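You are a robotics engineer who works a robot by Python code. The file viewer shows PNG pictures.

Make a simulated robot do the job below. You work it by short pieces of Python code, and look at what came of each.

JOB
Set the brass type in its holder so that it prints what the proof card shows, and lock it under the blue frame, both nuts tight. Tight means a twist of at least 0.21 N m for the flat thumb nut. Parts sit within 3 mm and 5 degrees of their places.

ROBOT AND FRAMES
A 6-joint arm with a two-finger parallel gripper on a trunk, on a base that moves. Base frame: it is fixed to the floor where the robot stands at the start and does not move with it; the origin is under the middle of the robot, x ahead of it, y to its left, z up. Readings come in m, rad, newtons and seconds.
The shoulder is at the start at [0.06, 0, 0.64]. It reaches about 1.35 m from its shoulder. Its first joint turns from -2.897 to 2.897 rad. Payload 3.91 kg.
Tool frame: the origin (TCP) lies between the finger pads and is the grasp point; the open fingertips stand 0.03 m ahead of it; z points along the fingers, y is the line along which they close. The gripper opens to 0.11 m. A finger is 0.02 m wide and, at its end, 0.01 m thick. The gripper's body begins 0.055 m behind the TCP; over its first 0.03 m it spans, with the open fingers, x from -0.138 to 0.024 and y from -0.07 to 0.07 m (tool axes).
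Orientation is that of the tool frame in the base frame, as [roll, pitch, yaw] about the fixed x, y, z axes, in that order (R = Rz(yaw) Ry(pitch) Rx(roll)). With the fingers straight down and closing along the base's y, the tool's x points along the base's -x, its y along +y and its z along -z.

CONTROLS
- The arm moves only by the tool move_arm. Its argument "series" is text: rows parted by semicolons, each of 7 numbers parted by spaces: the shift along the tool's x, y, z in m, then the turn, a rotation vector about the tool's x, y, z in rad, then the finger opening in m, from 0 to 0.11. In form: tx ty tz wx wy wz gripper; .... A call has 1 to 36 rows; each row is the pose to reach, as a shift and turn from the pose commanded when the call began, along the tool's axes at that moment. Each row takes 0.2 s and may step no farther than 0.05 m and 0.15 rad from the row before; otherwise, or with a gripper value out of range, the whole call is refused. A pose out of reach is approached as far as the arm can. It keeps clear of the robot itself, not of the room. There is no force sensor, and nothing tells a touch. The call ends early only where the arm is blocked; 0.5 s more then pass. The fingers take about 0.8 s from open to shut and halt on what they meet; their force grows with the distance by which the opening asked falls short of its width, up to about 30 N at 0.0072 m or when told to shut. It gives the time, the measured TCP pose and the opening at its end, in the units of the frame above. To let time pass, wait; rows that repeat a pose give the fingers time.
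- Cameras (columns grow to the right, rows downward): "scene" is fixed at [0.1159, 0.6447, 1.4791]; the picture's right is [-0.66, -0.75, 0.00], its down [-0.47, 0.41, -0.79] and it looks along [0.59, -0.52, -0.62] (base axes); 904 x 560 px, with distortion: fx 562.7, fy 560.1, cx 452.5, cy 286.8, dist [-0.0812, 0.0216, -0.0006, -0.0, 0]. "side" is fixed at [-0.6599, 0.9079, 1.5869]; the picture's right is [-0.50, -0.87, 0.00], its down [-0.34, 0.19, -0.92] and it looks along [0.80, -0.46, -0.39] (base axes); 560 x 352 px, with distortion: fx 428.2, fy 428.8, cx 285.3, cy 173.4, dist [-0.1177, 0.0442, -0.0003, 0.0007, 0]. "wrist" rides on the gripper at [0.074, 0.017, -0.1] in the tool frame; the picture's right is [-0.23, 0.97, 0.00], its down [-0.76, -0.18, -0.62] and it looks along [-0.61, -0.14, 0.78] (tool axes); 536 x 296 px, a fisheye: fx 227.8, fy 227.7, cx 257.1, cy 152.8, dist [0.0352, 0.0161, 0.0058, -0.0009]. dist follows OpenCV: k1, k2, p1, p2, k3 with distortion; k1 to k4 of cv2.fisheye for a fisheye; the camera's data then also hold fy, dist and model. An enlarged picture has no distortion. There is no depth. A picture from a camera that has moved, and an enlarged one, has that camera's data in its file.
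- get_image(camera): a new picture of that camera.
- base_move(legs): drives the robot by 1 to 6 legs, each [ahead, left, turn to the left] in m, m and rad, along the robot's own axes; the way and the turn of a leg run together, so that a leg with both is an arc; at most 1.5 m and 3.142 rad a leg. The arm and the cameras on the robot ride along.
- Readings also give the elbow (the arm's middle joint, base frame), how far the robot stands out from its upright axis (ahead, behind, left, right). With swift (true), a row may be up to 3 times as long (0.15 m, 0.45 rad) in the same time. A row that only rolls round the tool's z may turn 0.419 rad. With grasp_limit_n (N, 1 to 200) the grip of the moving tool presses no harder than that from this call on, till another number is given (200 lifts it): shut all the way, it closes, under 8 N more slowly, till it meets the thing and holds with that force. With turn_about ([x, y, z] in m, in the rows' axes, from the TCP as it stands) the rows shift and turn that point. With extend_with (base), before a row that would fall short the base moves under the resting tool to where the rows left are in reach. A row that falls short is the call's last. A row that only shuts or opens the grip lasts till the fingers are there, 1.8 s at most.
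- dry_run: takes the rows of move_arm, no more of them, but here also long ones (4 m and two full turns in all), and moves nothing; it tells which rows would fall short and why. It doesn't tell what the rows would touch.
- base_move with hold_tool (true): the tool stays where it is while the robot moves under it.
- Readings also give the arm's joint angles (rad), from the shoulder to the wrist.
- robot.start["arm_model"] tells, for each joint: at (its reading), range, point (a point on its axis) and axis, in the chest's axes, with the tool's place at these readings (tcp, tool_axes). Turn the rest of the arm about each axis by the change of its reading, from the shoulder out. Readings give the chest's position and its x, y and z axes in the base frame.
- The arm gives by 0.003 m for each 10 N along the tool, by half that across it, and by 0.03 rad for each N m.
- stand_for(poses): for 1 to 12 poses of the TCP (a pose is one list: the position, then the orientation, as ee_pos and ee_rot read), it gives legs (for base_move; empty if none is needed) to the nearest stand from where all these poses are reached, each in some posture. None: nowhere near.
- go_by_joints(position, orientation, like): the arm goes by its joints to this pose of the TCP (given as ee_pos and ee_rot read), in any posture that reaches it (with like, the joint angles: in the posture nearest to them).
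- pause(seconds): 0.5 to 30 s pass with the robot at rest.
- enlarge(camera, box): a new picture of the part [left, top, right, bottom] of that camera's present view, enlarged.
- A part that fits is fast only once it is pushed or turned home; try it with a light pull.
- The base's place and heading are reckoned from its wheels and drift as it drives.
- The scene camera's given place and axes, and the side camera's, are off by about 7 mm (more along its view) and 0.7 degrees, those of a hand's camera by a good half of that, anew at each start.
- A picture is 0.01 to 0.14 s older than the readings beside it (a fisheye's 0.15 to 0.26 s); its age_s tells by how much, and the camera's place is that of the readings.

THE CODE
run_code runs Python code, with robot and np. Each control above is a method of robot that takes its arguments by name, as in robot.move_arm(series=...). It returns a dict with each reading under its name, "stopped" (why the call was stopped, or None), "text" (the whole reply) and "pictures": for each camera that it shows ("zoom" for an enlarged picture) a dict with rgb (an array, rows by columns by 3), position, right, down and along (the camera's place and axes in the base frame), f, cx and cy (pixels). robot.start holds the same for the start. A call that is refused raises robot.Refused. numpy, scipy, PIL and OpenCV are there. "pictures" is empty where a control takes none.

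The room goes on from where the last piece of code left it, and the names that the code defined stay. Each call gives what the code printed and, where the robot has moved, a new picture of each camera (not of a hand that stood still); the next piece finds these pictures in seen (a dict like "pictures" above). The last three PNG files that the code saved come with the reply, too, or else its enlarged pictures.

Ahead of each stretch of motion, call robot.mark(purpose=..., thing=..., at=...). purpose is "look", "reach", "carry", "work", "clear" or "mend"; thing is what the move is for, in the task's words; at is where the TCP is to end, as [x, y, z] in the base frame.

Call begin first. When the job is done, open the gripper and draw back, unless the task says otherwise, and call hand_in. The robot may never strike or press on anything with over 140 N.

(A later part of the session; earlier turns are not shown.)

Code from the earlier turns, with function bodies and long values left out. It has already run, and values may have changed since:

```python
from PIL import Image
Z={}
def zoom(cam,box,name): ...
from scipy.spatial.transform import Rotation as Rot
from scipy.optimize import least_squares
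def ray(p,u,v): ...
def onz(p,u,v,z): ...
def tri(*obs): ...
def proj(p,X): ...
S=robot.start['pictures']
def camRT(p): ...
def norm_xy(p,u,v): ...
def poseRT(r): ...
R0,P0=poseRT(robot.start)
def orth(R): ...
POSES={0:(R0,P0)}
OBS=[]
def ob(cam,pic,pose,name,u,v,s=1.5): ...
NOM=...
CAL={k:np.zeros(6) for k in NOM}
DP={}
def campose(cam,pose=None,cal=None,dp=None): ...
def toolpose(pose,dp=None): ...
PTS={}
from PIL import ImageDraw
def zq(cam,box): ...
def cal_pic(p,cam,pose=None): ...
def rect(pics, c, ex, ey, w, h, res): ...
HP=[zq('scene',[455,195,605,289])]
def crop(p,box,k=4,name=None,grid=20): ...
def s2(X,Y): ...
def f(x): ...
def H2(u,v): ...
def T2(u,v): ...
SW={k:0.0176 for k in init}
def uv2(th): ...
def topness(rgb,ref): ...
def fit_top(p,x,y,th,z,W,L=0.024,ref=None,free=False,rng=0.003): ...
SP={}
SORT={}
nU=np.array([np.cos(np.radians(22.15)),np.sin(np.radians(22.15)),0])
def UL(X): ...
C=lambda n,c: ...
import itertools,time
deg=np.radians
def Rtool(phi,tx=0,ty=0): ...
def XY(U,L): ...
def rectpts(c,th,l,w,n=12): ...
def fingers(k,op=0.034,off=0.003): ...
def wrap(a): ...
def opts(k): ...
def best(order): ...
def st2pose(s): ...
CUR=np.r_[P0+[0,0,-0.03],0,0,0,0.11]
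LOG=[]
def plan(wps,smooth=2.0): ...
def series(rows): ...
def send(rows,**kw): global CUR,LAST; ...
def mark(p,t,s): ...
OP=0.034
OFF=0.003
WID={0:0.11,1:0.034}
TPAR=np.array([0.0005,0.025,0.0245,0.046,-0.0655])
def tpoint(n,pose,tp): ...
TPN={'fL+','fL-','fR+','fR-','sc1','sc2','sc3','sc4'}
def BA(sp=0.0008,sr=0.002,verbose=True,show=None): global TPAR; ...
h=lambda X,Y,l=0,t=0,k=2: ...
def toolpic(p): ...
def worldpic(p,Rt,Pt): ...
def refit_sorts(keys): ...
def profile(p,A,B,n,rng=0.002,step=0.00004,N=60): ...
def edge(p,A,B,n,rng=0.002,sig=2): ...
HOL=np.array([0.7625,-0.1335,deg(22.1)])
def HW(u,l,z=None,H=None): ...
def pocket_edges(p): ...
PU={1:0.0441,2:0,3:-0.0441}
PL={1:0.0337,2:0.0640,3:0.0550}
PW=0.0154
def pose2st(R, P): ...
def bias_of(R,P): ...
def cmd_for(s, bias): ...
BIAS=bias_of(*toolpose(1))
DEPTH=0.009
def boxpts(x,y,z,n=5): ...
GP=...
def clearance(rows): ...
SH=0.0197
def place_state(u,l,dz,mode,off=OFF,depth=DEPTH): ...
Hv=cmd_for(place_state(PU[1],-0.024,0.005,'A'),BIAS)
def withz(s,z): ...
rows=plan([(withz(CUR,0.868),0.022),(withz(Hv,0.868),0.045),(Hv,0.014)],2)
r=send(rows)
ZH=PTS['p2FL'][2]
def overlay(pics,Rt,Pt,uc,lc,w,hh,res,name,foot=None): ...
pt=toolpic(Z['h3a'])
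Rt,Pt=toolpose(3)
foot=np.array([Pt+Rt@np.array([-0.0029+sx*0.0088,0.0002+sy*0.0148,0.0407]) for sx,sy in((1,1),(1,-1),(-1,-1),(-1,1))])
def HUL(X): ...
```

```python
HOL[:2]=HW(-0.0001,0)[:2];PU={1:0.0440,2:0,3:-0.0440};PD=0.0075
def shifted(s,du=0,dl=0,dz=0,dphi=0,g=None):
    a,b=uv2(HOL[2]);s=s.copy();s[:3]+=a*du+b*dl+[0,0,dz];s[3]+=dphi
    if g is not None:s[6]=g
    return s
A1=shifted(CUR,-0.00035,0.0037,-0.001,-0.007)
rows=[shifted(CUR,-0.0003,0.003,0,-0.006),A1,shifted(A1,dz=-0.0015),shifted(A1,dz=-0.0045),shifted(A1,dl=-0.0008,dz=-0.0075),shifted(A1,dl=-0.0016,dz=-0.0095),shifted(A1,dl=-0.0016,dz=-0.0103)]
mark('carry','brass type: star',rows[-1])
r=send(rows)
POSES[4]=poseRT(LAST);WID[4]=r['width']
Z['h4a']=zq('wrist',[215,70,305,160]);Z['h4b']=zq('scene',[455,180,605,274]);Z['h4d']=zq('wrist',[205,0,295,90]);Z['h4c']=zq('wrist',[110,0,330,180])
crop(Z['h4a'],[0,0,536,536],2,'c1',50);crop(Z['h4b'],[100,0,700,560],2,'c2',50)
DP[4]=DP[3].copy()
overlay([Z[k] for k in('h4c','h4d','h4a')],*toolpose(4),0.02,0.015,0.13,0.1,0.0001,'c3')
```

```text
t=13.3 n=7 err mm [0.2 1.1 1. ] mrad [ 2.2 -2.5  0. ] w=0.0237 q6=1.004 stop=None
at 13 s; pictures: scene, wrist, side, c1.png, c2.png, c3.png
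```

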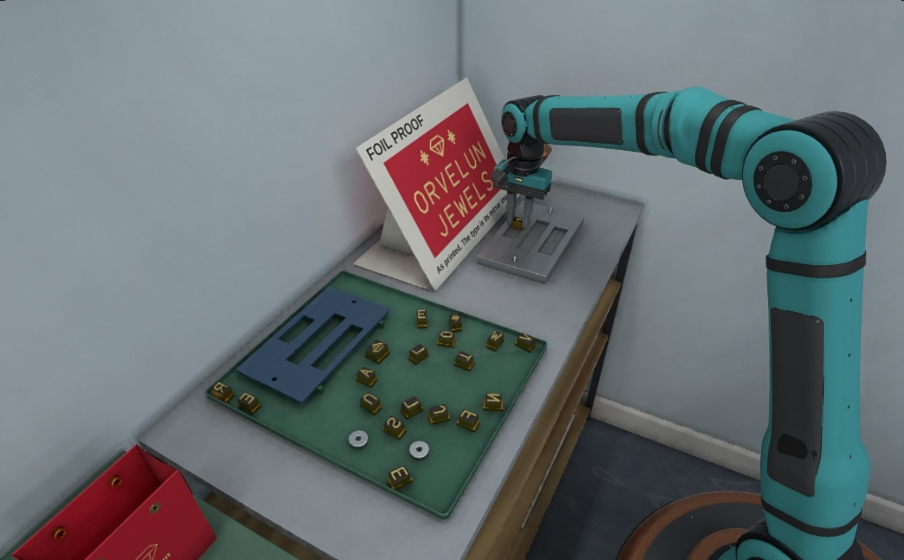

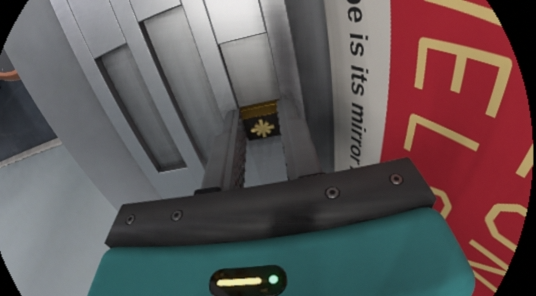

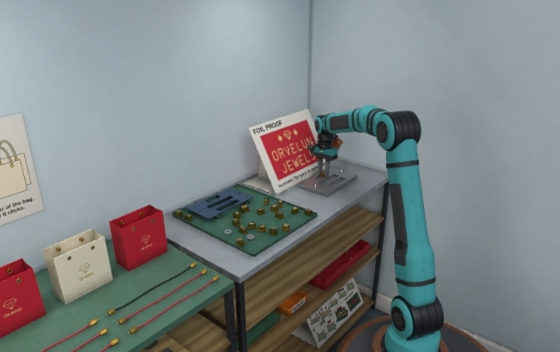

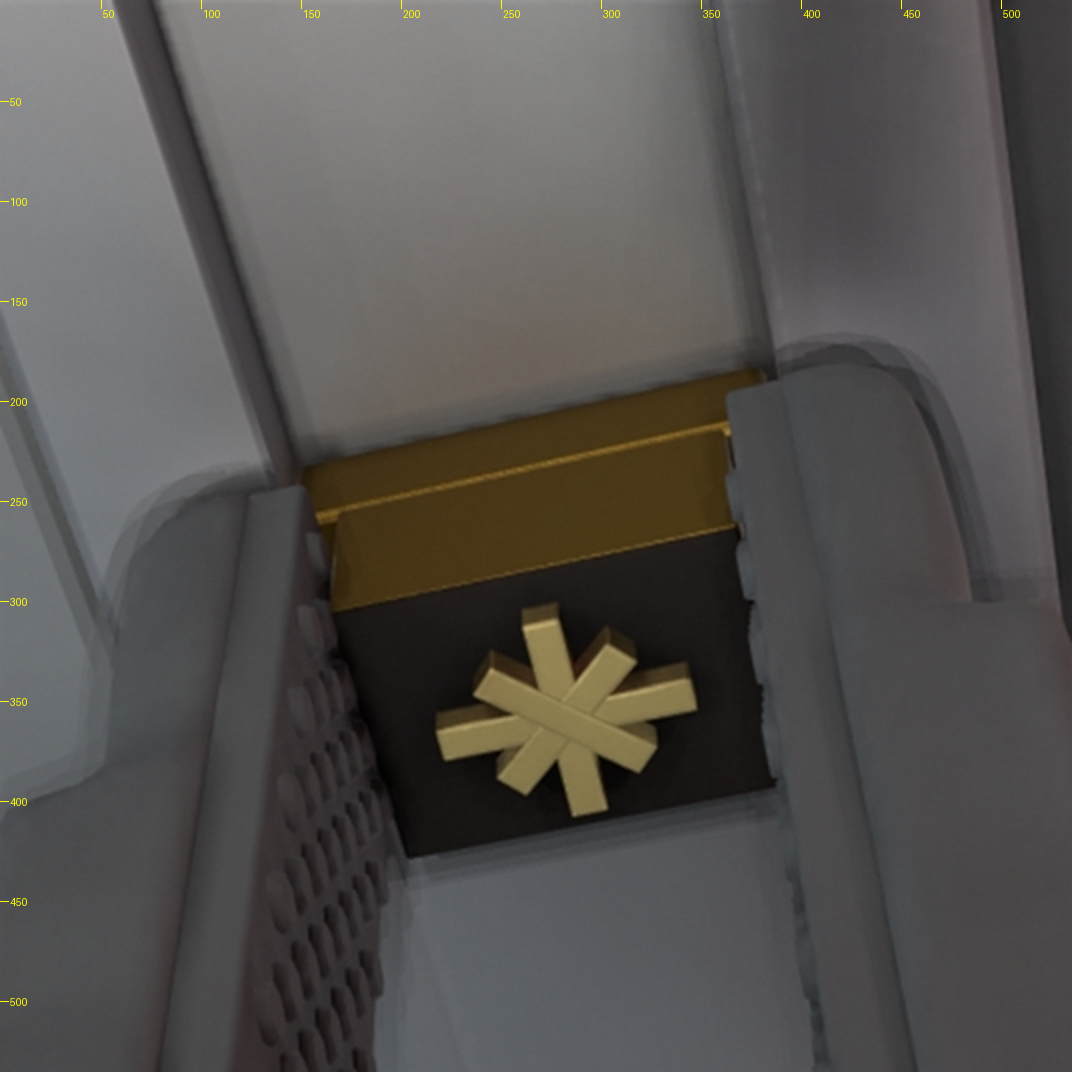

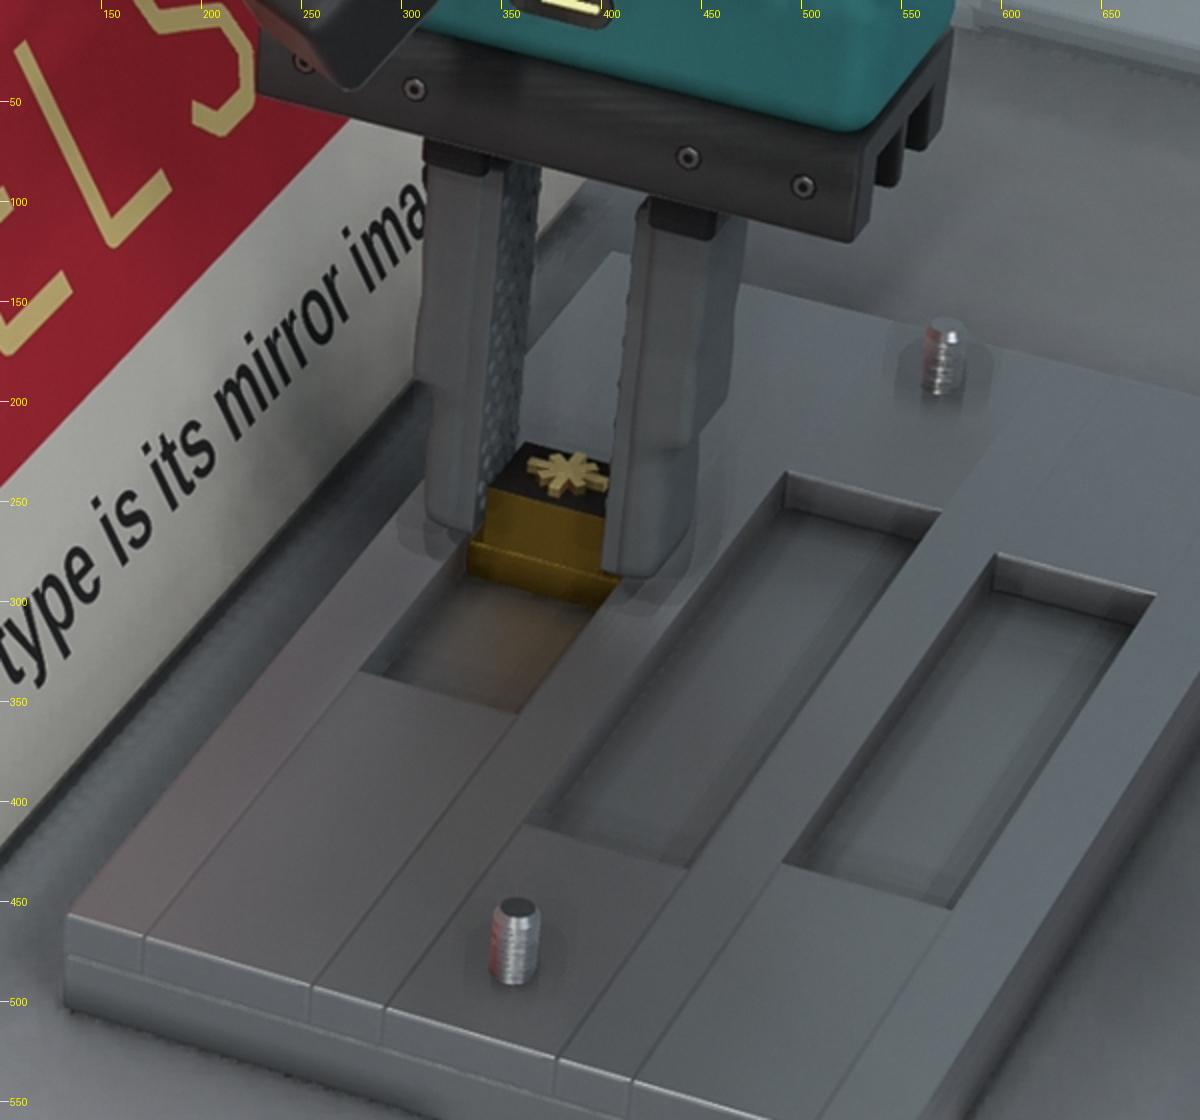

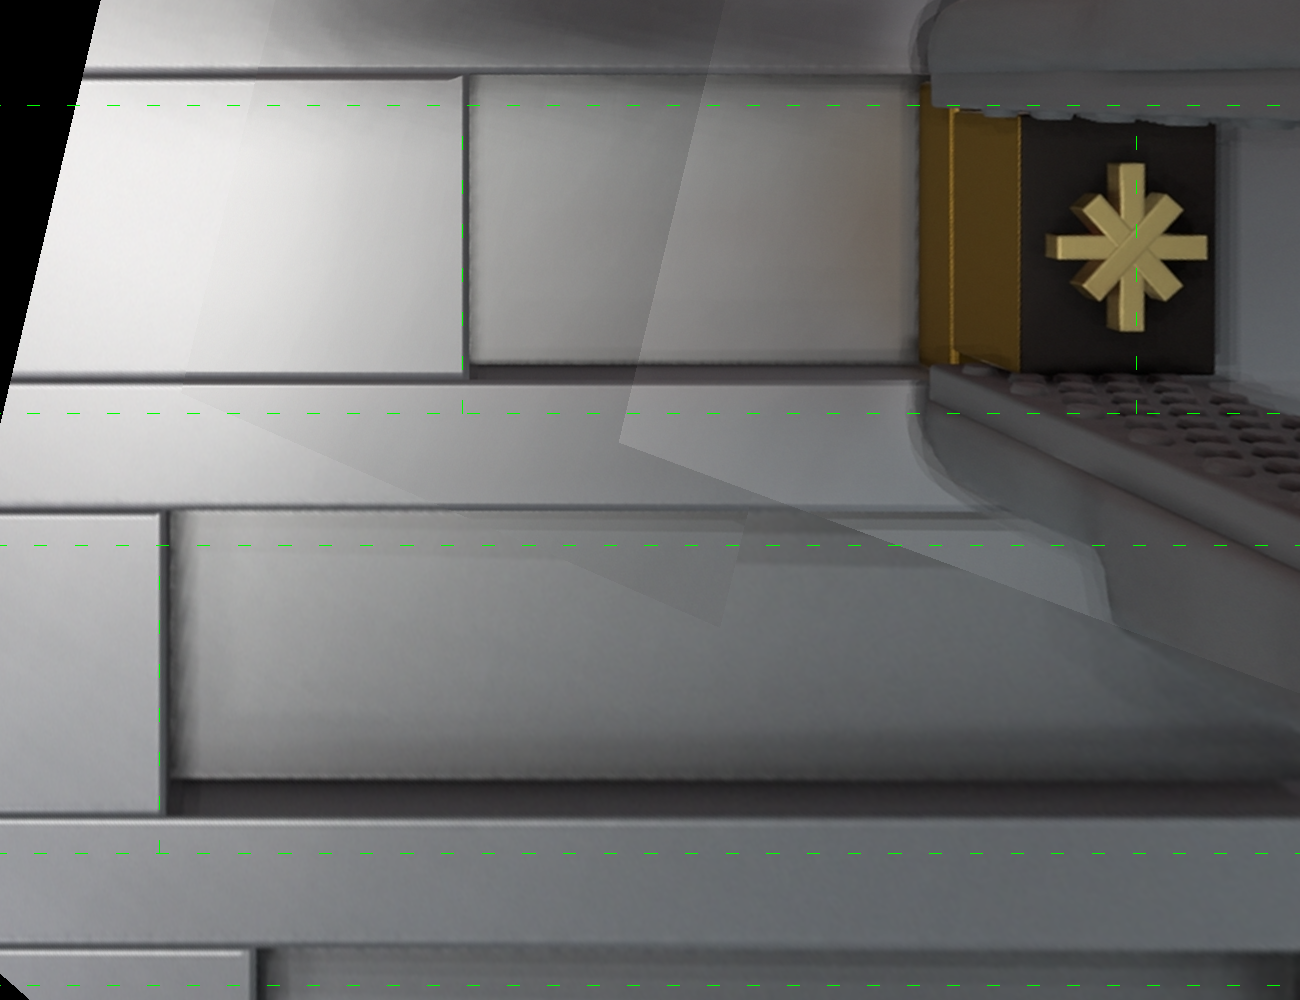

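```python
READ=dict(POSES)
POSES={0:st2pose(np.r_[P0+[0,0,-0.03],0,0,0,0.11])}
for i in range(4): POSES[i+1]=st2pose(LOG[i][0])
GOFF=np.zeros(6);PIV=np.array([0.68,0.05,0.85]);DP={};SIG={2:2,4:2}
def Gapply(R,P,g=None):
    g=GOFF if g is None else g;Q=Rot.from_rotvec(g[:3]).as_matrix();return Q@R,PIV+Q@(P-PIV)+g[3:]
def toolpose(pose,dp=None,g=None):
    Rt,Pt=Gapply(*POSES[pose],g); d=(DP if dp is None else dp).get(pose,np.zeros(6))
    return Rot.from_rotvec(d[:3]).as_matrix()@Rt,Pt+d[3:]
def BA(sp=0.0004,sr=0.002,verbose=True,show=()):
    global TPAR,GOFF
    names=sorted({o[2] for o in OBS if o[2] not in TPN})
    for n in names:
        if n not in PTS:
            A=np.zeros((3,3));b=np.zeros(3)
            for cam,pose,nn,xy,s in OBS:
                if nn==n:
                    R,o=campose(cam,pose);d=R@np.r_[xy,1];d/=np.linalg.norm(d);M=np.eye(3)-np.outer(d,d);A+=M;b+=M@o
            PTS[n]=np.linalg.lstsq(A,b,rcond=None)[0]
    ps=sorted({o[1] for o in OBS}); cams=['scene','side','wrist']
    x0=np.concatenate([CAL[c] for c in cams]+[DP.get(p,np.zeros(6)) for p in ps]+[PTS[n] for n in names]+[GOFF,TPAR])
    def unpack(x):
        cal={c:x[6*i:6*i+6] for i,c in enumerate(cams)}
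        dp={p:x[18+6*i:24+6*i] for i,p in enumerate(ps)}
        k=18+6*len(ps)
        return cal,dp,{n:x[k+3*i:k+3*i+3] for i,n in enumerate(names)},x[-11:-5],x[-5:]
    groups=[[n for n in names if n.startswith('c_')],[n for n in names if n[0] in 'hp']]
    def f(x):
        cal,dp,pts,g,tpar=unpack(x);r=[]
        tp={p:toolpose(p,dp,g) for p in ps}
        cp={c:(NOM[c][0]@Rot.from_rotvec(cal[c][:3]).as_matrix(),NOM[c][1]+cal[c][3:]) for c in cams}
        for cam,pose,n,xy,s in OBS:
            R,P=cp[cam]
            if cam=='wrist': Rt,Pt=tp[pose];R,P=Rt@R,Pt+Rt@P
            X=tp[pose][1]+tp[pose][0]@tpoint(n,pose,tpar) if n in TPN else pts[n]
            c=(X-P)@R; r.append((c[:2]/c[2]-xy)/s)
        for c in cams:
            k=0.6 if c=='wrist' else 1
            r+=[cal[c][:3]/(0.012*k),cal[c][3:]/(0.008*k)]
        for p in ps:
            k=SIG.get(p,1);r+=[dp[p][:3]/sr/k,dp[p][3:]/sp/k,(tp[p][1]-READ[p][1])/0.0012,Rot.from_matrix(tp[p][0]@READ[p][0].T).as_rotvec()/0.003]
        for gr in groups:
            z=np.array([pts[n][2] for n in gr]); r.append((z-z.mean())/0.0001)
        r.append([(tpar[0]-0.0005)/0.001])
        return np.concatenate(r)
    sol=least_squares(f,x0,x_scale=0.001,loss='soft_l1',f_scale=2)
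    cal,dp,pts,GOFF,TPAR=unpack(sol.x);CAL.update(cal);DP.update(dp);PTS.update(pts)
    cov=np.linalg.inv(sol.jac.T@sol.jac);sd=np.sqrt(np.diag(cov))
    if verbose:
        for i,c in enumerate(cams): print(c,CAL[c],'+-',sd[6*i:6*i+6])
        for p in ps: print('pose',p,(DP[p]*1000).round(2))
        print('GOFF',GOFF*1000,'TPAR',TPAR)
        k=18+6*len(ps)
        for i,n in enumerate(names):
            if n in show: print(n,PTS[n],sd[k+3*i:k+3*i+3])
        r=sol.fun[:2*len(OBS)].reshape(-1,2)
        print('rms',np.sqrt((r**2).mean()))
        for o,e in zip(OBS,r):
            if np.abs(e).max()>2: print('  big',o[:3],e)
for n,q in [('sc3',(415,89)),('sc2',(688,158)),('sc1',(803,186))]: ob('scene','h4b',4,n,*h(*q,100),.7)
crop(Z['h4c'],[0,0,536,536],2,'c1',50)
BA(show=['c_*a','p2FL'])
```

```text
scene [-0.01   -0.0084 -0.005   0.0006  0.0014  0.0008] +- [0.0015 0.0016 0.0014 0.0016 0.0014 0.0017]
side [ 0.0013  0.0019 -0.0056  0.0057  0.001  -0.0006] +- [0.0023 0.0023 0.0021 0.0038 0.0034 0.0043]
wrist [-0.0023 -0.001   0.0021  0.0029 -0.0017 -0.0071] +- [0.0017 0.0015 0.0013 0.0003 0.0002 0.0004]
pose 0 [ 0.36 -0.09  0.75 -0.17 -0.19 -0.58]
pose 1 [-1.92  1.96 -1.57  0.06  0.39 -0.02]
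pose 2 [-0.83  1.85  0.17 -0.44 -0.15  0.76]
pose 3 [-3.21  2.03  1.64  0.14 -0.    0.13]
pose 4 [ 1.94 -2.49  0.9   0.31 -0.55  0.86]
GOFF [ 0.2605  1.3145 -1.4201 -0.5156  1.1665  1.0564] TPAR [ 0.0009  0.0234  0.0252  0.046  -0.0643]
c_*a [0.5443 0.15   0.8233] [0.0007 0.0008 0.0009]
p2FL [ 0.7512 -0.0665  0.8201] [0.0007 0.0007 0.0007]
rms 0.45101812417306847
at 13 s; pictures: c1.png
```

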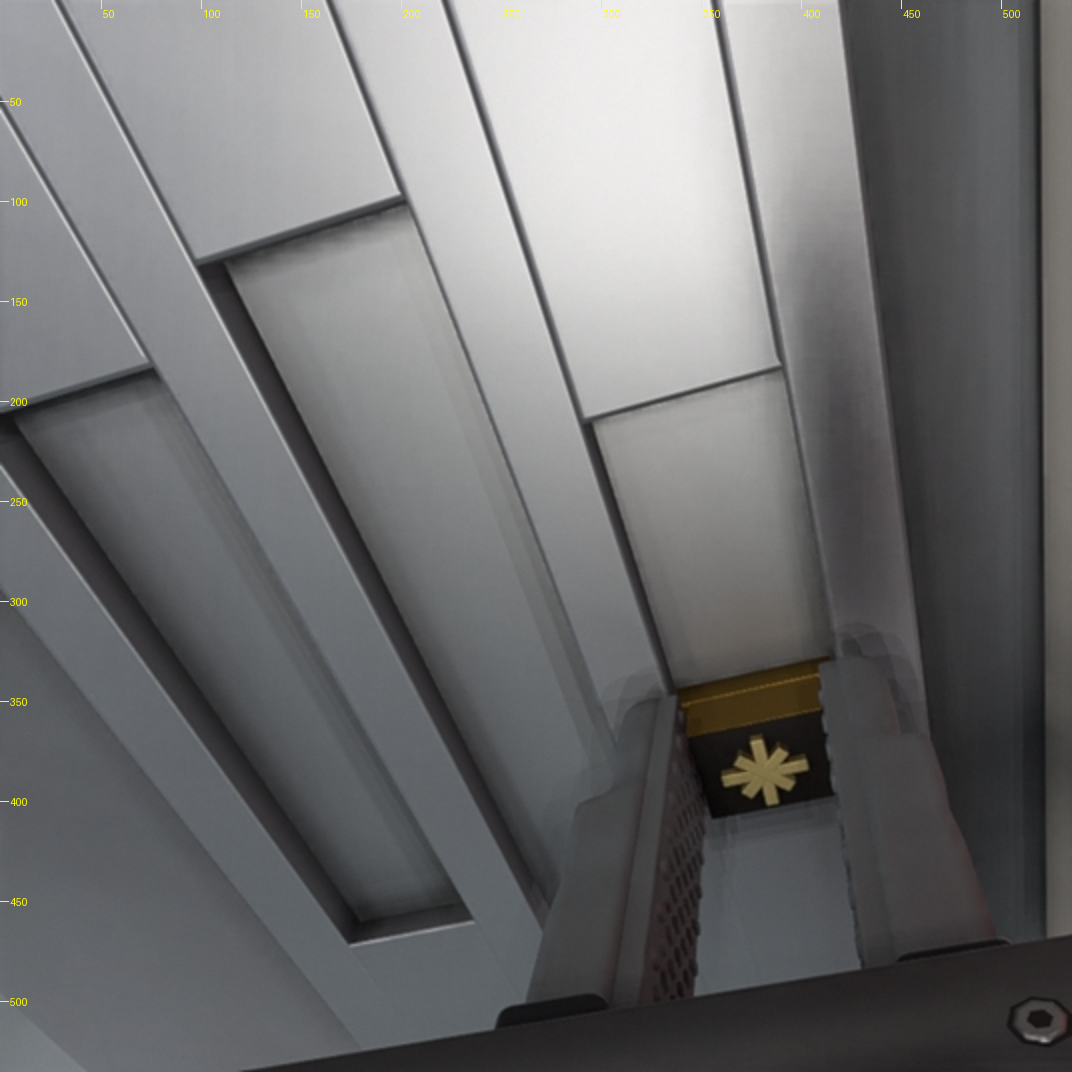

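```python
for n,q in [('p1FL',(783,368)),('p1NL',(585,422)),('p2FL',(405,202)),('p2NL',(198,267)),('p3FL',(154,368)),('p3NR',(349,944)),('p3FR',(475,920))]: ob('wrist','h4c',4,n,*h(*q),1.2)
BA(show=['c_*a','p2FL'])
for i in (3,4):
    Rt,Pt=toolpose(i);print(i,HUL(Pt+0.03*Rt[:,2])*1000,HUL(LOG[i-1][0][:3])*1000)
```

```text
scene [-0.0101 -0.0084 -0.0049  0.0007  0.0013  0.0008] +- [0.0014 0.0016 0.0013 0.0016 0.0014 0.0017]
side [ 0.0013  0.002  -0.0056  0.0058  0.0011 -0.0006] +- [0.0023 0.0023 0.002  0.0038 0.0034 0.0042]
wrist [-0.0024 -0.0013  0.0022  0.0029 -0.0016 -0.0072] +- [0.0017 0.0014 0.0013 0.0003 0.0002 0.0004]
pose 0 [ 0.16 -0.11  0.66 -0.17 -0.21 -0.56]
pose 1 [-1.96  1.91 -1.51  0.06  0.42 -0.01]
pose 2 [-0.89  1.84  0.16 -0.45 -0.11  0.79]
pose 3 [-3.6   1.72  1.78  0.31 -0.19  0.03]
pose 4 [ 2.54 -2.24  0.67 -0.31  0.2   1.38]
GOFF [ 0.3706  1.3347 -1.4433 -0.4122  1.0269  0.9762] TPAR [ 0.0009  0.0235  0.0252  0.046  -0.0643]
c_*a [0.5444 0.1499 0.8232] [0.0007 0.0008 0.0009]
p2FL [ 0.7516 -0.067   0.8198] [0.0007 0.0007 0.0007]
rms 0.446567280613489
3 [[ 44.5211 -23.0828  14.2896]] [[ 44.7305 -23.7518  13.5291]]
4 [[ 43.9058 -20.2494   4.3391]] [[ 44.3805 -21.6518   2.2291]]
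at 13 s; pictures: none, as the robot has not moved
```

```python
ZH=PTS['p2FL'][2];ZT=PTS['c_*a'][2]
def refit_holder():
    p=cal_pic(HP[0],'scene')
    for it in range(3):
        a,b=uv2(HOL[2]);A=[];y=[]
        for k in (1,2,3):
            for s in (1,-1):
                for l0,l1 in((-.9,-.3),(.3,.9)):
                    y.append(edge(p,HW(PU[k]+s*PW,l0*PL[k]),HW(PU[k]+s*PW,l1*PL[k]),a)[0]);A.append([1,0,-(l0+l1)/2*PL[k]])
                y.append(edge(p,HW(PU[k]-.01,s*PL[k]),HW(PU[k]+.01,s*PL[k]),b)[0]);A.append([0,1,PU[k]])
        d=np.linalg.lstsq(np.array(A),np.array(y),rcond=None)[0];HOL[:2]=HW(d[0],d[1])[:2];HOL[2]+=d[2]
    print('HOL',HOL,np.degrees(HOL[2]))
refit_holder();refit_sorts([k for k in SORT if k!='*a'])
def tocmd(s):
    R,P=st2pose(s);Q=Rot.from_rotvec(GOFF[:3]).as_matrix();R=Q.T@R;P=PIV+Q.T@(P-PIV-GOFF[3:])
    o=pose2st(R,P);o[3]=s[3]+wrap(o[3]-s[3]);return np.r_[o,s[6]]
def truepose(s=None): return Gapply(*st2pose(CUR if s is None else s))
OFF=0.0035;DEPTH=0.009;ZC=0.866
def pick_state(k,phi_hint,q=None,depth=DEPTH,op=OP,mode='A'):
    x,y,th=SORT[k] if q is None else q
    phi=deg(phi_hint)+wrap(2*(th+np.pi/2-deg(phi_hint)))/2
    off=0 if k=='D' else OFF*(1 if mode=='A' else -1)   # fingers shifted along tool x
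    c=np.array([x,y,ZT-depth])+Rtool(phi)[:,0]*off
    return np.r_[c,phi,0,0,op]
NAME=lambda k:'brass type: '+{'*':'star','D':'diamond'}.get(k[0],k[0])
def release(k,op=OP):
    s=CUR.copy();s[6]=op;mark('clear',NAME(k),withz(s,ZC));return s
def newpose(r=None):
    r=r or LAST;i=max(POSES)+1;POSES[i]=st2pose(CUR);READ[i]=poseRT(r);WID[i]=r['width'];return i
def wzoom(X,Rt,Pt,size=90):
    c=proj(worldpic(S['wrist'],Rt,Pt),X)[0];c=np.clip(c,size/2,[536-size/2,296-size/2])
    return zq('wrist',[c[0]-size/2,c[1]-size/2,c[0]+size/2,c[1]+size/2])
def go_hover(prev,k,phi,mode,op=OP,zh=0.846):
    s=release(prev);send([s])
    G=tocmd(pick_state(k,phi,mode=mode,op=op));Hv=withz(G,zh)
    rows=plan([(withz(CUR,ZC),0.022),(withz(Hv,ZC),0.045),(Hv,0.016)],2)
    c=clearance(rows);print(len(rows),c);assert min(c.values())>8
    mark('reach',NAME(k),G);send(rows)
def look_sort(k):
    Rt,Pt=truepose();p=wzoom(np.r_[SORT[k][:2],ZT],Rt,Pt);pw=worldpic(p,Rt,Pt)
    q,s=fit_top(pw,*SORT[k],ZT,SW[k]);print(k,'wrist-scene mm',((q-SORT[k])*1000).round(2),'score',round(s,2));Z['last']=p
    return q,s
def placed(k,u,l):
    scn=cal_pic(S['scene'],'scene');z=ZH-PD+SH;X=HW(u,l,z);c=proj(scn,X)[0]
    p=cal_pic(zq('scene',[c[0]-75,c[1]-47,c[0]+75,c[1]+47]),'scene');Z['pl']=p
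    q,s=fit_top(p,X[0],X[1],HOL[2],z,SW[k],rng=0.0015);o=HUL(np.r_[q[:2],z])[0]*1000
    print('placed',k,o[:2].round(2),'deg',round(np.degrees(q[2]-HOL[2]),1),round(s,2));return o
go_hover('*a','D',-74,'B')
q,s=look_sort('D');placed('*a',PU[1],-0.024)
Image.fromarray(Z['last']['rgb']).save('c1.png');Image.fromarray(Z['pl']['rgb']).save('c2.png')
```

```text
HOL [ 0.7615 -0.1318  0.385 ] 22.059963249580864
t=13.9 n=1 err mm [0.3 1.3 1.1] mrad [3.3 0.1 0. ] w=0.0335 q6=1.004 stop=None
16 {'card': 19, 'back': 159, 'right': 118}
t=18.3 n=16 err mm [-1.6  1.9  1.8] mrad [ 0.1 -1.4 -1.9] w=0.0335 q6=1.756 stop=None
D wrist-scene mm [ 1.37 -2.45 -0.25] score 0.6
placed *a [ 43.78 -21.96] deg -6.3 0.0
at 18 s; pictures: scene, wrist, side, c1.png, c2.png
```

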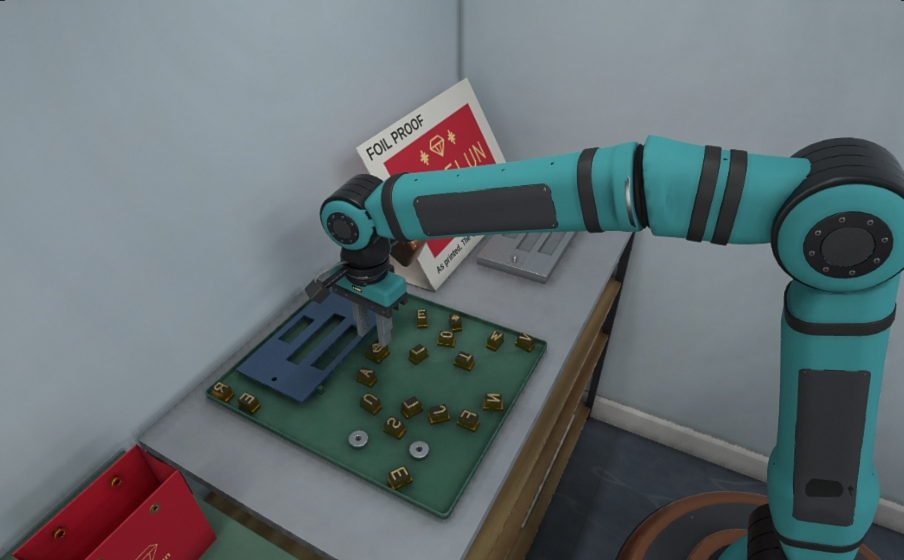

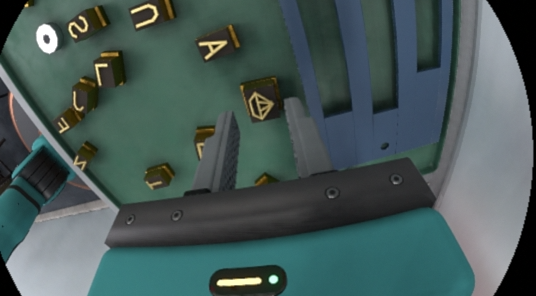

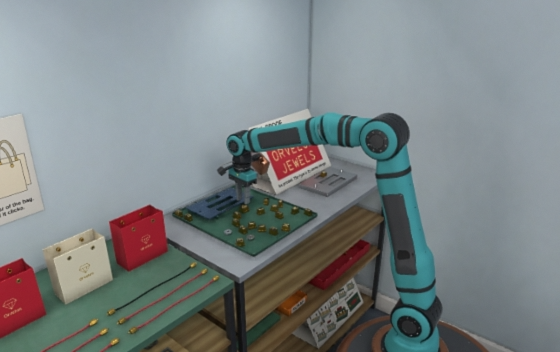

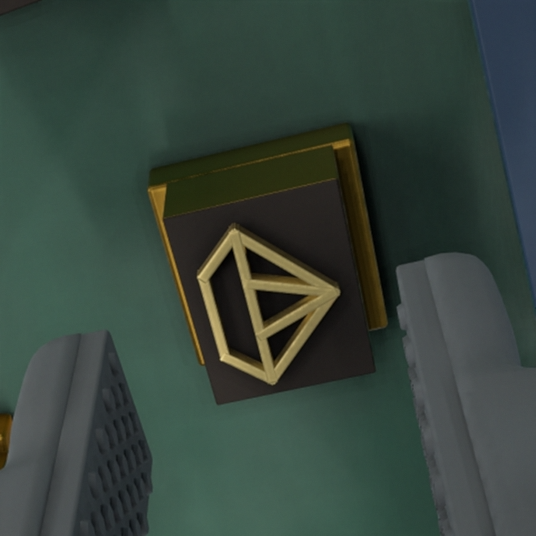

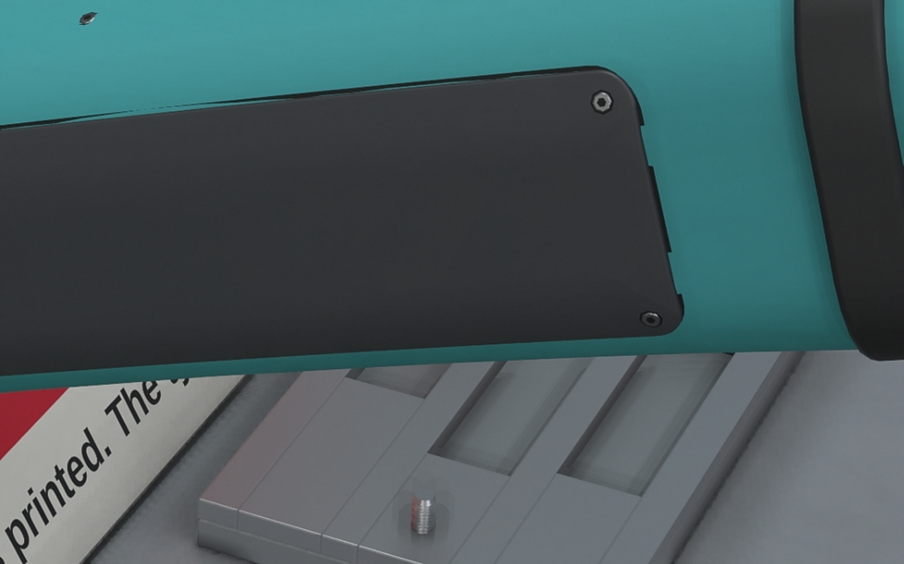

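```python
i5=newpose();Z['h5a']=Z['last'];Z['h5b']=zq('scene',[295,270,445,364]);Z['h5c']=zq('wrist',[320,50,460,170]);Z['h5d']=zq('wrist',[410,20,530,200])
crop(Z['h5b'],[100,0,700,560],2,'c1',50);crop(Z['h5c'],[0,0,536,536],2,'c2',50);crop(Z['h5d'],[0,0,536,536],2,'c3',50)
def add_sort_obs(k,i,pic=None):
    Rt,Pt=toolpose(i);p=pic or wzoom(np.r_[SORT[k][:2],ZT],Rt,Pt);pw=worldpic(p,Rt,Pt)
    q,s=fit_top(pw,*SORT[k],ZT,SW[k],rng=0.004);print(k,((q-SORT[k])*1000).round(2),round(s,2))
    if s<0.4: return
    n='c_'+k
    if n not in PTS:
        c=np.r_[SORT[k][:2],ZT];PTS[n]=c.copy();ob('scene',SP[k],0,n,*proj(cal_pic(SP[k],'scene'),c)[0],0.6)
    ob('wrist',p,i,n,*proj(pw,np.r_[q[:2],ZT])[0],0.0001/0.17*p['f']*1.5)
for k in ['D','A','L2','T']: add_sort_obs(k,i5)
```

```text
D [ 1.37 -2.43 -0.2 ] 0.61
A [ 1.54 -2.54 -2.99] 0.77
L2 [ 1.74 -2.58  0.77] 0.65
T [ 1.79 -2.54 -0.6 ] 0.49
at 18 s; pictures: c1.png, c2.png, c3.png
```

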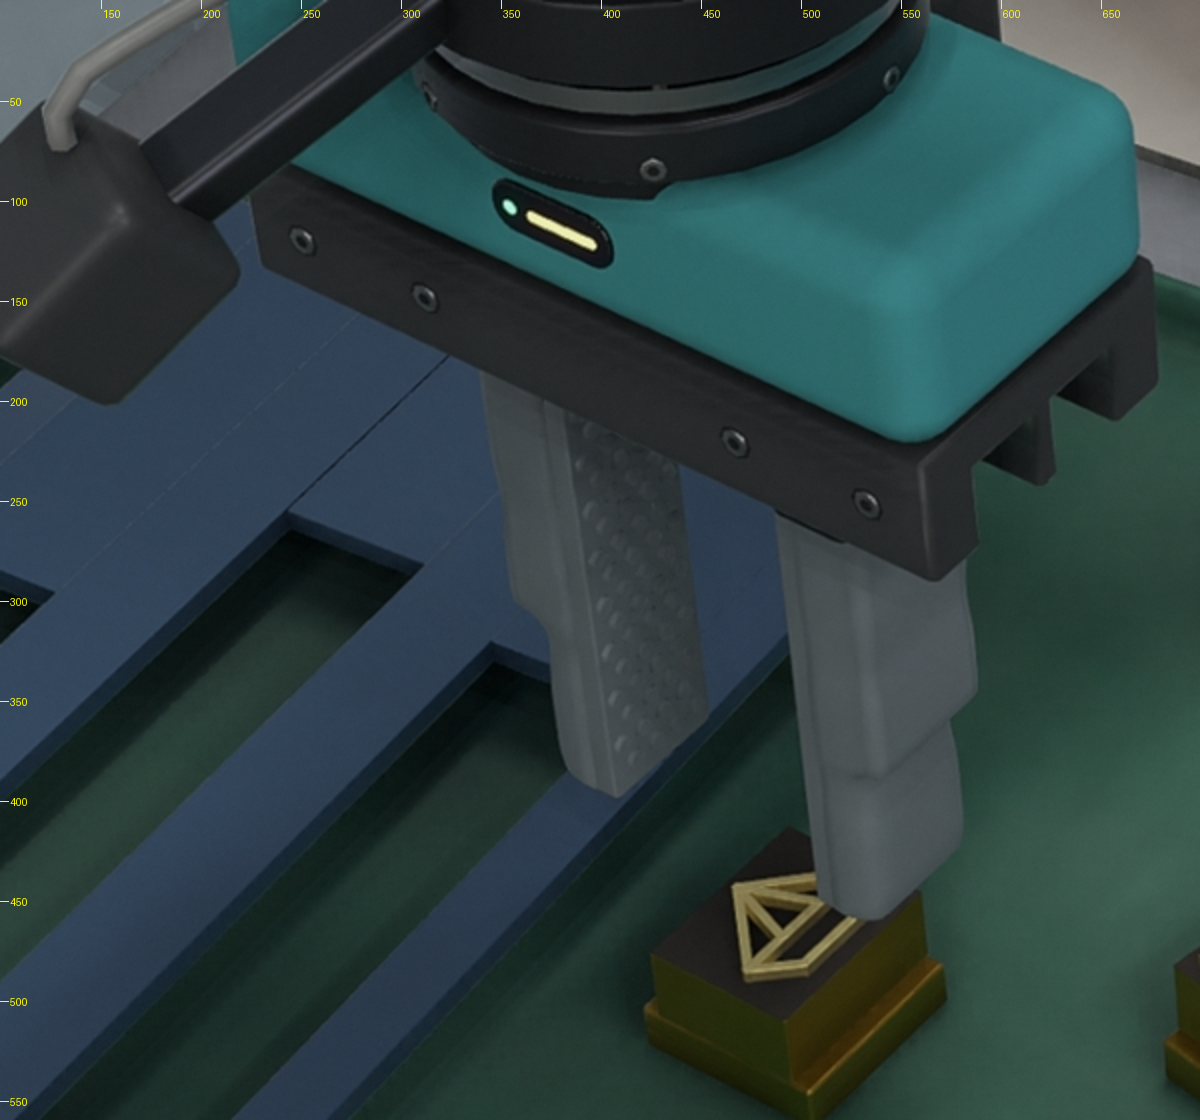

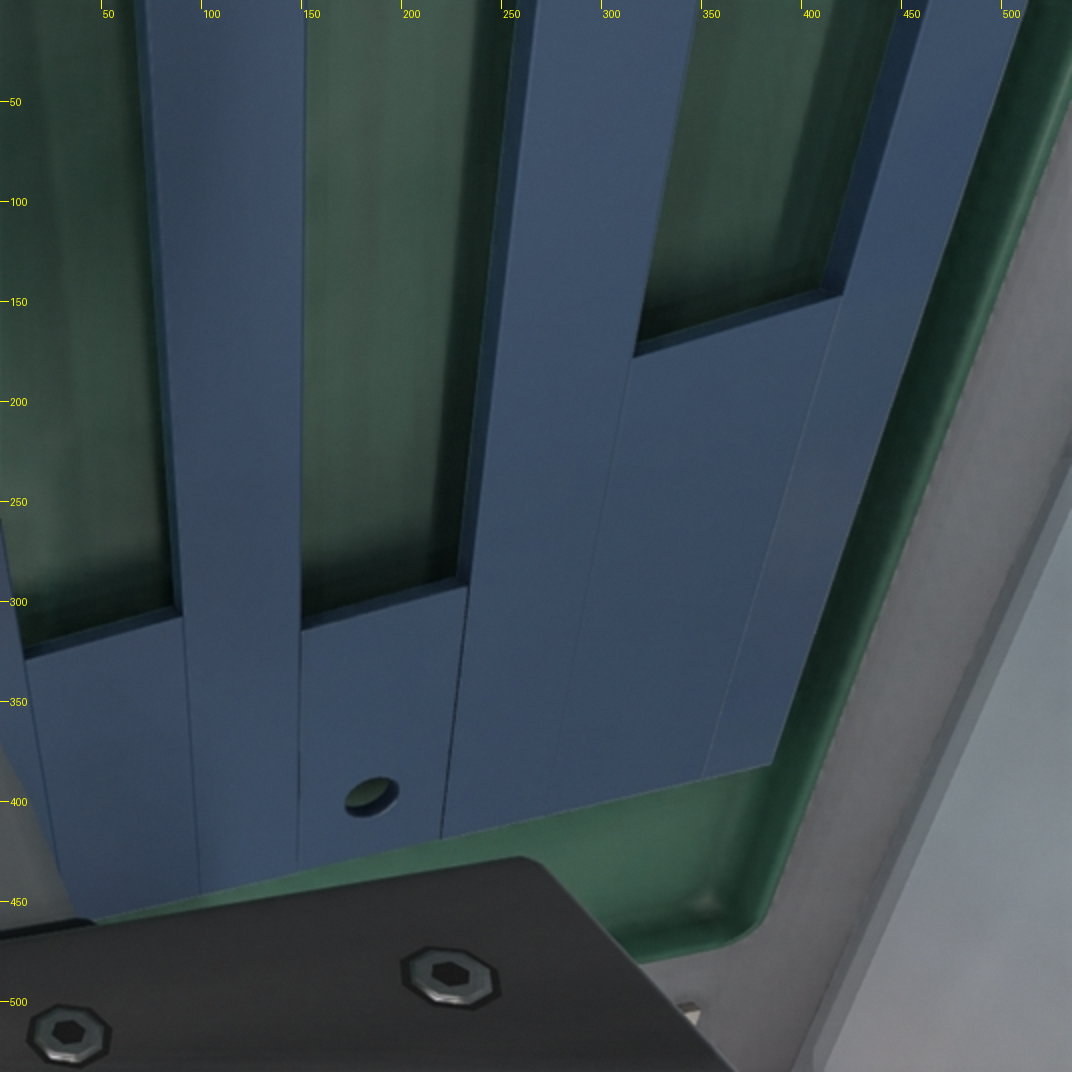

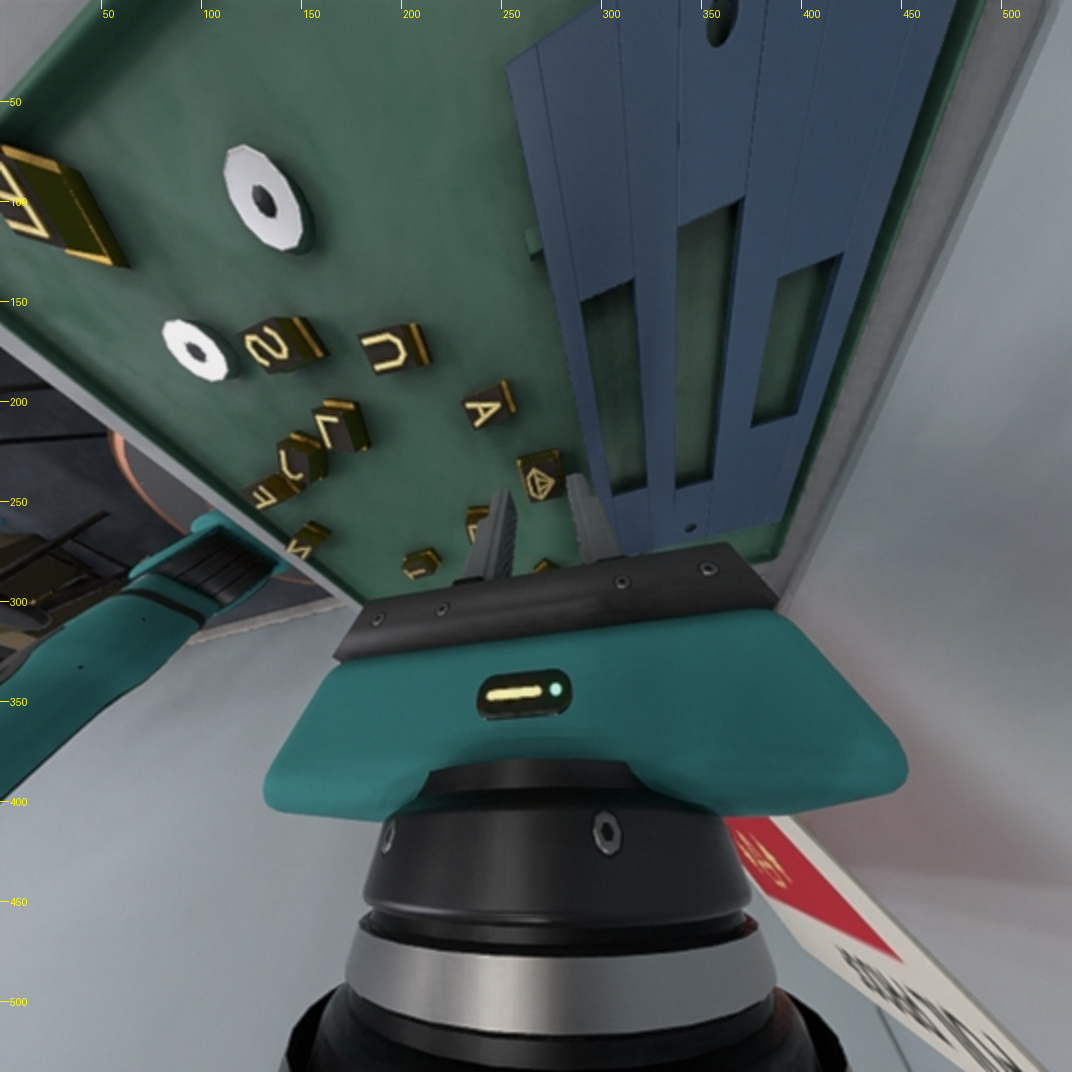

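```python
for n,q in [('sc4',(302,241)),('sc3',(425,297)),('sc2',(735,442)),('sc1',(867,504))]: ob('scene','h5b',i5,n,*h(*q,100),.7)
ob('scene','h5b',i5,'fR+',*h(618,798,100),1.5);ob('scene','h5b',i5,'fR-',*h(710,716,100),1.5)
for n,a,b in [('w2FR',(289,511),(470,587)),('w2NR',(424,565),(301,631)),('w3FR',(492,642),(183,616)),('w1NR',(55,592),(632,358))]:
    ob('scene','h5b',i5,n,*h(*a,100),.8);ob('wrist','h5c',i5,n,*h(*b),.8)
ob('wrist','h5c',i5,'fh2',*h(372,797),.8);ob('wrist','h5d',i5,'fNL',*h(505,65),1);ob('wrist','h5d',i5,'nut1',*h(196,351),1);ob('wrist','h5d',i5,'nut2',*h(264,200),1)
ob('wrist','h5c',i5,'sc4',*h(450,975),3);ob('wrist','h5c',i5,'sc3',*h(68,1033),3)
BA(sp=0.001,sr=0.003,show=['c_*a','c_D','p2FL','w2FR','w2NR','w3FR','w1NR','fh2','fh1','fNL','nut1','nut2'])
for l in LOG: print(l[0][:4],((l[1]-st2pose(l[0])[1])*1000).round(1))
```

```text
scene [-0.0089 -0.007  -0.0045  0.0023  0.0013 -0.0014] +- [0.0013 0.0014 0.0011 0.0015 0.0014 0.0016]
side [ 0.0016  0.0031 -0.0051  0.008   0.0014 -0.0018] +- [0.0022 0.0023 0.0018 0.0039 0.0034 0.004 ]
wrist [-0.0016 -0.0014  0.0035  0.0028 -0.0017 -0.0071] +- [0.0017 0.0013 0.0011 0.0003 0.0002 0.0004]
pose 0 [-0.15 -0.77  0.27  0.12 -0.55 -1.19]
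pose 1 [-3.81  1.89 -3.19  0.69  0.2  -0.16]
pose 2 [-1.18  2.14 -0.8  -0.26  0.24  1.26]
pose 3 [-5.13  2.14  1.95  0.28 -0.85 -0.  ]
pose 4 [ 1.39 -2.83  0.65 -0.36 -0.43  1.45]
pose 5 [ 2.55 -1.56 -1.05 -1.01  1.43  0.57]
GOFF [ 0.61    1.2767 -0.711  -0.7516  1.2218  1.0874] TPAR [ 0.0009  0.0233  0.0252  0.0459 -0.0641]
c_*a [0.5445 0.1498 0.8234] [0.0006 0.0007 0.0008]
c_D [0.6972 0.3133 0.8234] [0.0007 0.0007 0.0008]
fNL [0.6754 0.4638 0.8219] [0.001  0.0009 0.001 ]
fh1 [0.7439 0.4746 0.8223] [0.0013 0.001  0.0013]
fh2 [0.8215 0.2769 0.8214] [0.0021 0.0017 0.0023]
nut1 [0.5018 0.3785 0.813 ] [0.0009 0.0009 0.001 ]
nut2 [0.5719 0.4332 0.8135] [0.0009 0.0009 0.001 ]
p2FL [ 0.7514 -0.0674  0.8199] [0.0007 0.0006 0.0007]
w1NR [0.8249 0.3546 0.8216] [0.0018 0.0009 0.0017]
w2FR [0.8217 0.3176 0.8182] [0.0021 0.0012 0.0021]
w2NR [0.7946 0.3105 0.8218] [0.0013 0.001  0.0014]
w3FR [0.7747 0.3117 0.8209] [0.0011 0.0009 0.0012]
rms 0.4404229376862307
[ 0.5427  0.1508  0.845  -0.7488] [-0.1  2.2  2.6]
[ 0.5425  0.1505  0.8133 -0.7503] [-0.8  2.5  2.8]
[ 0.8116 -0.1377  0.8333 -1.1806] [-2.4 -0.2  0.3]
[ 0.8105 -0.1359  0.822  -1.1876] [0.2 1.1 1. ]
[ 0.8105 -0.1359  0.822  -1.1876] [0.3 1.3 1.1]
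[ 0.6973  0.313   0.846  -1.2917] [-1.6  1.9  1.8]
at 18 s; pictures: none, as the robot has not moved
```

```python
ZH=PTS['p2FL'][2];ZT=PTS['c_*a'][2];LEFT=[k for k in SORT if k!='*a']
refit_holder();refit_sorts(LEFT)
def localize(obs,lines=(),sp=0.0015,sr=0.004):
    R0_,P0_=truepose();cw=toolpic(S['wrist']);Rc,Pc=camRT(cw);Rm,Pm=poseRT(LAST)
    def pose(x): return Rot.from_rotvec(x[:3]).as_matrix()@R0_,P0_+x[3:]
    def f(x):
        R,P=pose(x);r=[x[:3]/sr,x[3:]/sp,(P-Pm)/0.0015,Rot.from_matrix(R@Rm.T).as_rotvec()/0.004]
        for xy,X,s in obs:
            c=(X-(P+R@Pc))@(R@Rc);r.append((c[:2]/c[2]-xy)*c[2]/s)
        for xy,X,n,s in lines:
            d=R@Rc@np.r_[xy,1];o=P+R@Pc;Y=o+d*(X[2]-o[2])/d[2];r.append([(Y-X)@n/s])
        return np.concatenate(r)
    sol=least_squares(f,np.zeros(6),x_scale=0.001,loss='soft_l1',f_scale=2)
    print('  loc mrad/mm',(sol.x*1000).round(2),'res',sol.fun[12:].round(1))
    return pose(sol.x)
def visible(X,Rt,Pt,r=0.018):
    pw=worldpic(S['wrist'],Rt,Pt);uv=proj(pw,X+np.array([[r,0,0],[-r,0,0],[0,r,0],[0,-r,0]]))
    u,v=uv.T
    return bool(np.all((u>90)&(u<430)&(v>3)&(v<150)&~((v>92)&(u>190)&(u<335))))
def loc_tray(k):
    Rt,Pt=truepose();obs=[];qk=None
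    near=sorted(LEFT,key=lambda j:np.linalg.norm(SORT[j][:2]-SORT[k][:2]))
    for j in near:
        X=np.r_[SORT[j][:2],ZT]
        if j!=k and (len(obs)>=4 or not visible(X,Rt,Pt)): continue
        p=wzoom(X,Rt,Pt);pw=worldpic(p,Rt,Pt);q,s=fit_top(pw,*SORT[j],ZT,SW[j],rng=0.004)
        print(' ',j,((q-SORT[j])*1000).round(1),round(s,2),end=';')
        if j==k: Z['last']=p;qk=q;assert s>0.4
        if s>0.4: obs.append((norm_xy(p,*proj(pw,np.r_[q[:2],ZT])[0]),X,0.0001 if j==k else 0.0002))
    return localize(obs)
def rel(target,T):
    t=pose2st(*T);s=CUR.copy();s[:3]+=target[:3]-t[:3];s[3]+=wrap(target[3]-t[3]);s[6]=target[6];return s
HELD={}
def grasp(k,phi,mode,T,op=OP,depth=DEPTH):
    G=rel(pick_state(k,phi,mode=mode,op=op,depth=depth),T)
    rows=plan([(withz(G,G[2]+0.017),0.012),(G,0.010)],1.5);Gc=G.copy();Gc[6]=0
    mark('reach',NAME(k),G);r=send(list(rows)+[G,Gc]);assert 0.0225<r['width']<0.025,r['width']
    LEFT.remove(k);HELD.update(k=k,mode=mode,depth=depth)
def carry(row,l,gap=0.002,via=None):
    k,mode=HELD['k'],HELD['mode'];HELD.update(row=row,l=l)
    zb=0.0045
    Hv=tocmd(place_state(PU[row],l+gap,zb,mode,off=0 if k=='D' else OFF,depth=HELD['depth']))
    A=withz(CUR,ZC);B=withz(Hv,ZC);best=None
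    for du in (0,0.02,0.04,0.06,0.08,0.1,0.13):
        M=(A+B)/2;M[:3]-=nU*du
        wp=[(A,0.022)]+([(M,0.045)] if du else [])+[(B,0.045),(withz(Hv,0.852),0.016),(Hv,0.009)]
        rows=plan(wp,2);c=clearance(rows)
        if c['card']>=20: break
    print(len(rows),du,c);assert c['card']>=20
    mark('carry',NAME(k),withz(Hv,Hv[2]-zb-PD));send(rows)
def holder_pics():
    Z['wa']=zq('wrist',[215,70,305,160]);Z['wd']=zq('wrist',[205,0,295,90]);Z['wc']=zq('wrist',[140,0,380,180]);Z['sb']=zq('scene',[455,180,605,274])
T=loc_tray('D');grasp('D',-74,'B',T);carry(1,-0.0005)
holder_pics();crop(Z['wa'],[0,0,536,536],2,'c1',50);crop(Z['sb'],[100,0,700,560],2,'c2',50)
overlay([Z[k] for k in('wc','wd','wa')],*truepose(),0.02,-0.035,0.13,0.1,0.0001,'c3')
```

```text
HOL [ 0.7614 -0.1322  0.384 ] 21.9995632336772
  D [ 1.  -1.5  1.1] 0.62;  A [ 1.  -1.6 -2. ] 0.76;  loc mrad/mm [ 0.2  -1.15 -0.41 -1.03  1.53  0.04] res [ 0.  -0.1 -0.2 -0.1]
t=20.5 n=7 err mm [-0.2  0.9  1.8] mrad [-1.3  3.6 -0.7] w=0.0236 q6=1.751 stop=None
32 0.13 {'card': 21, 'back': 154, 'right': 179}
t=27.4 n=32 err mm [-0.6  1.4  5.2] mrad [-4.7 -1.5 -2.9] w=0.0239 q6=-2.103 stop=None
at 27 s; pictures: scene, wrist, side, c1.png, c2.png, c3.png
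```

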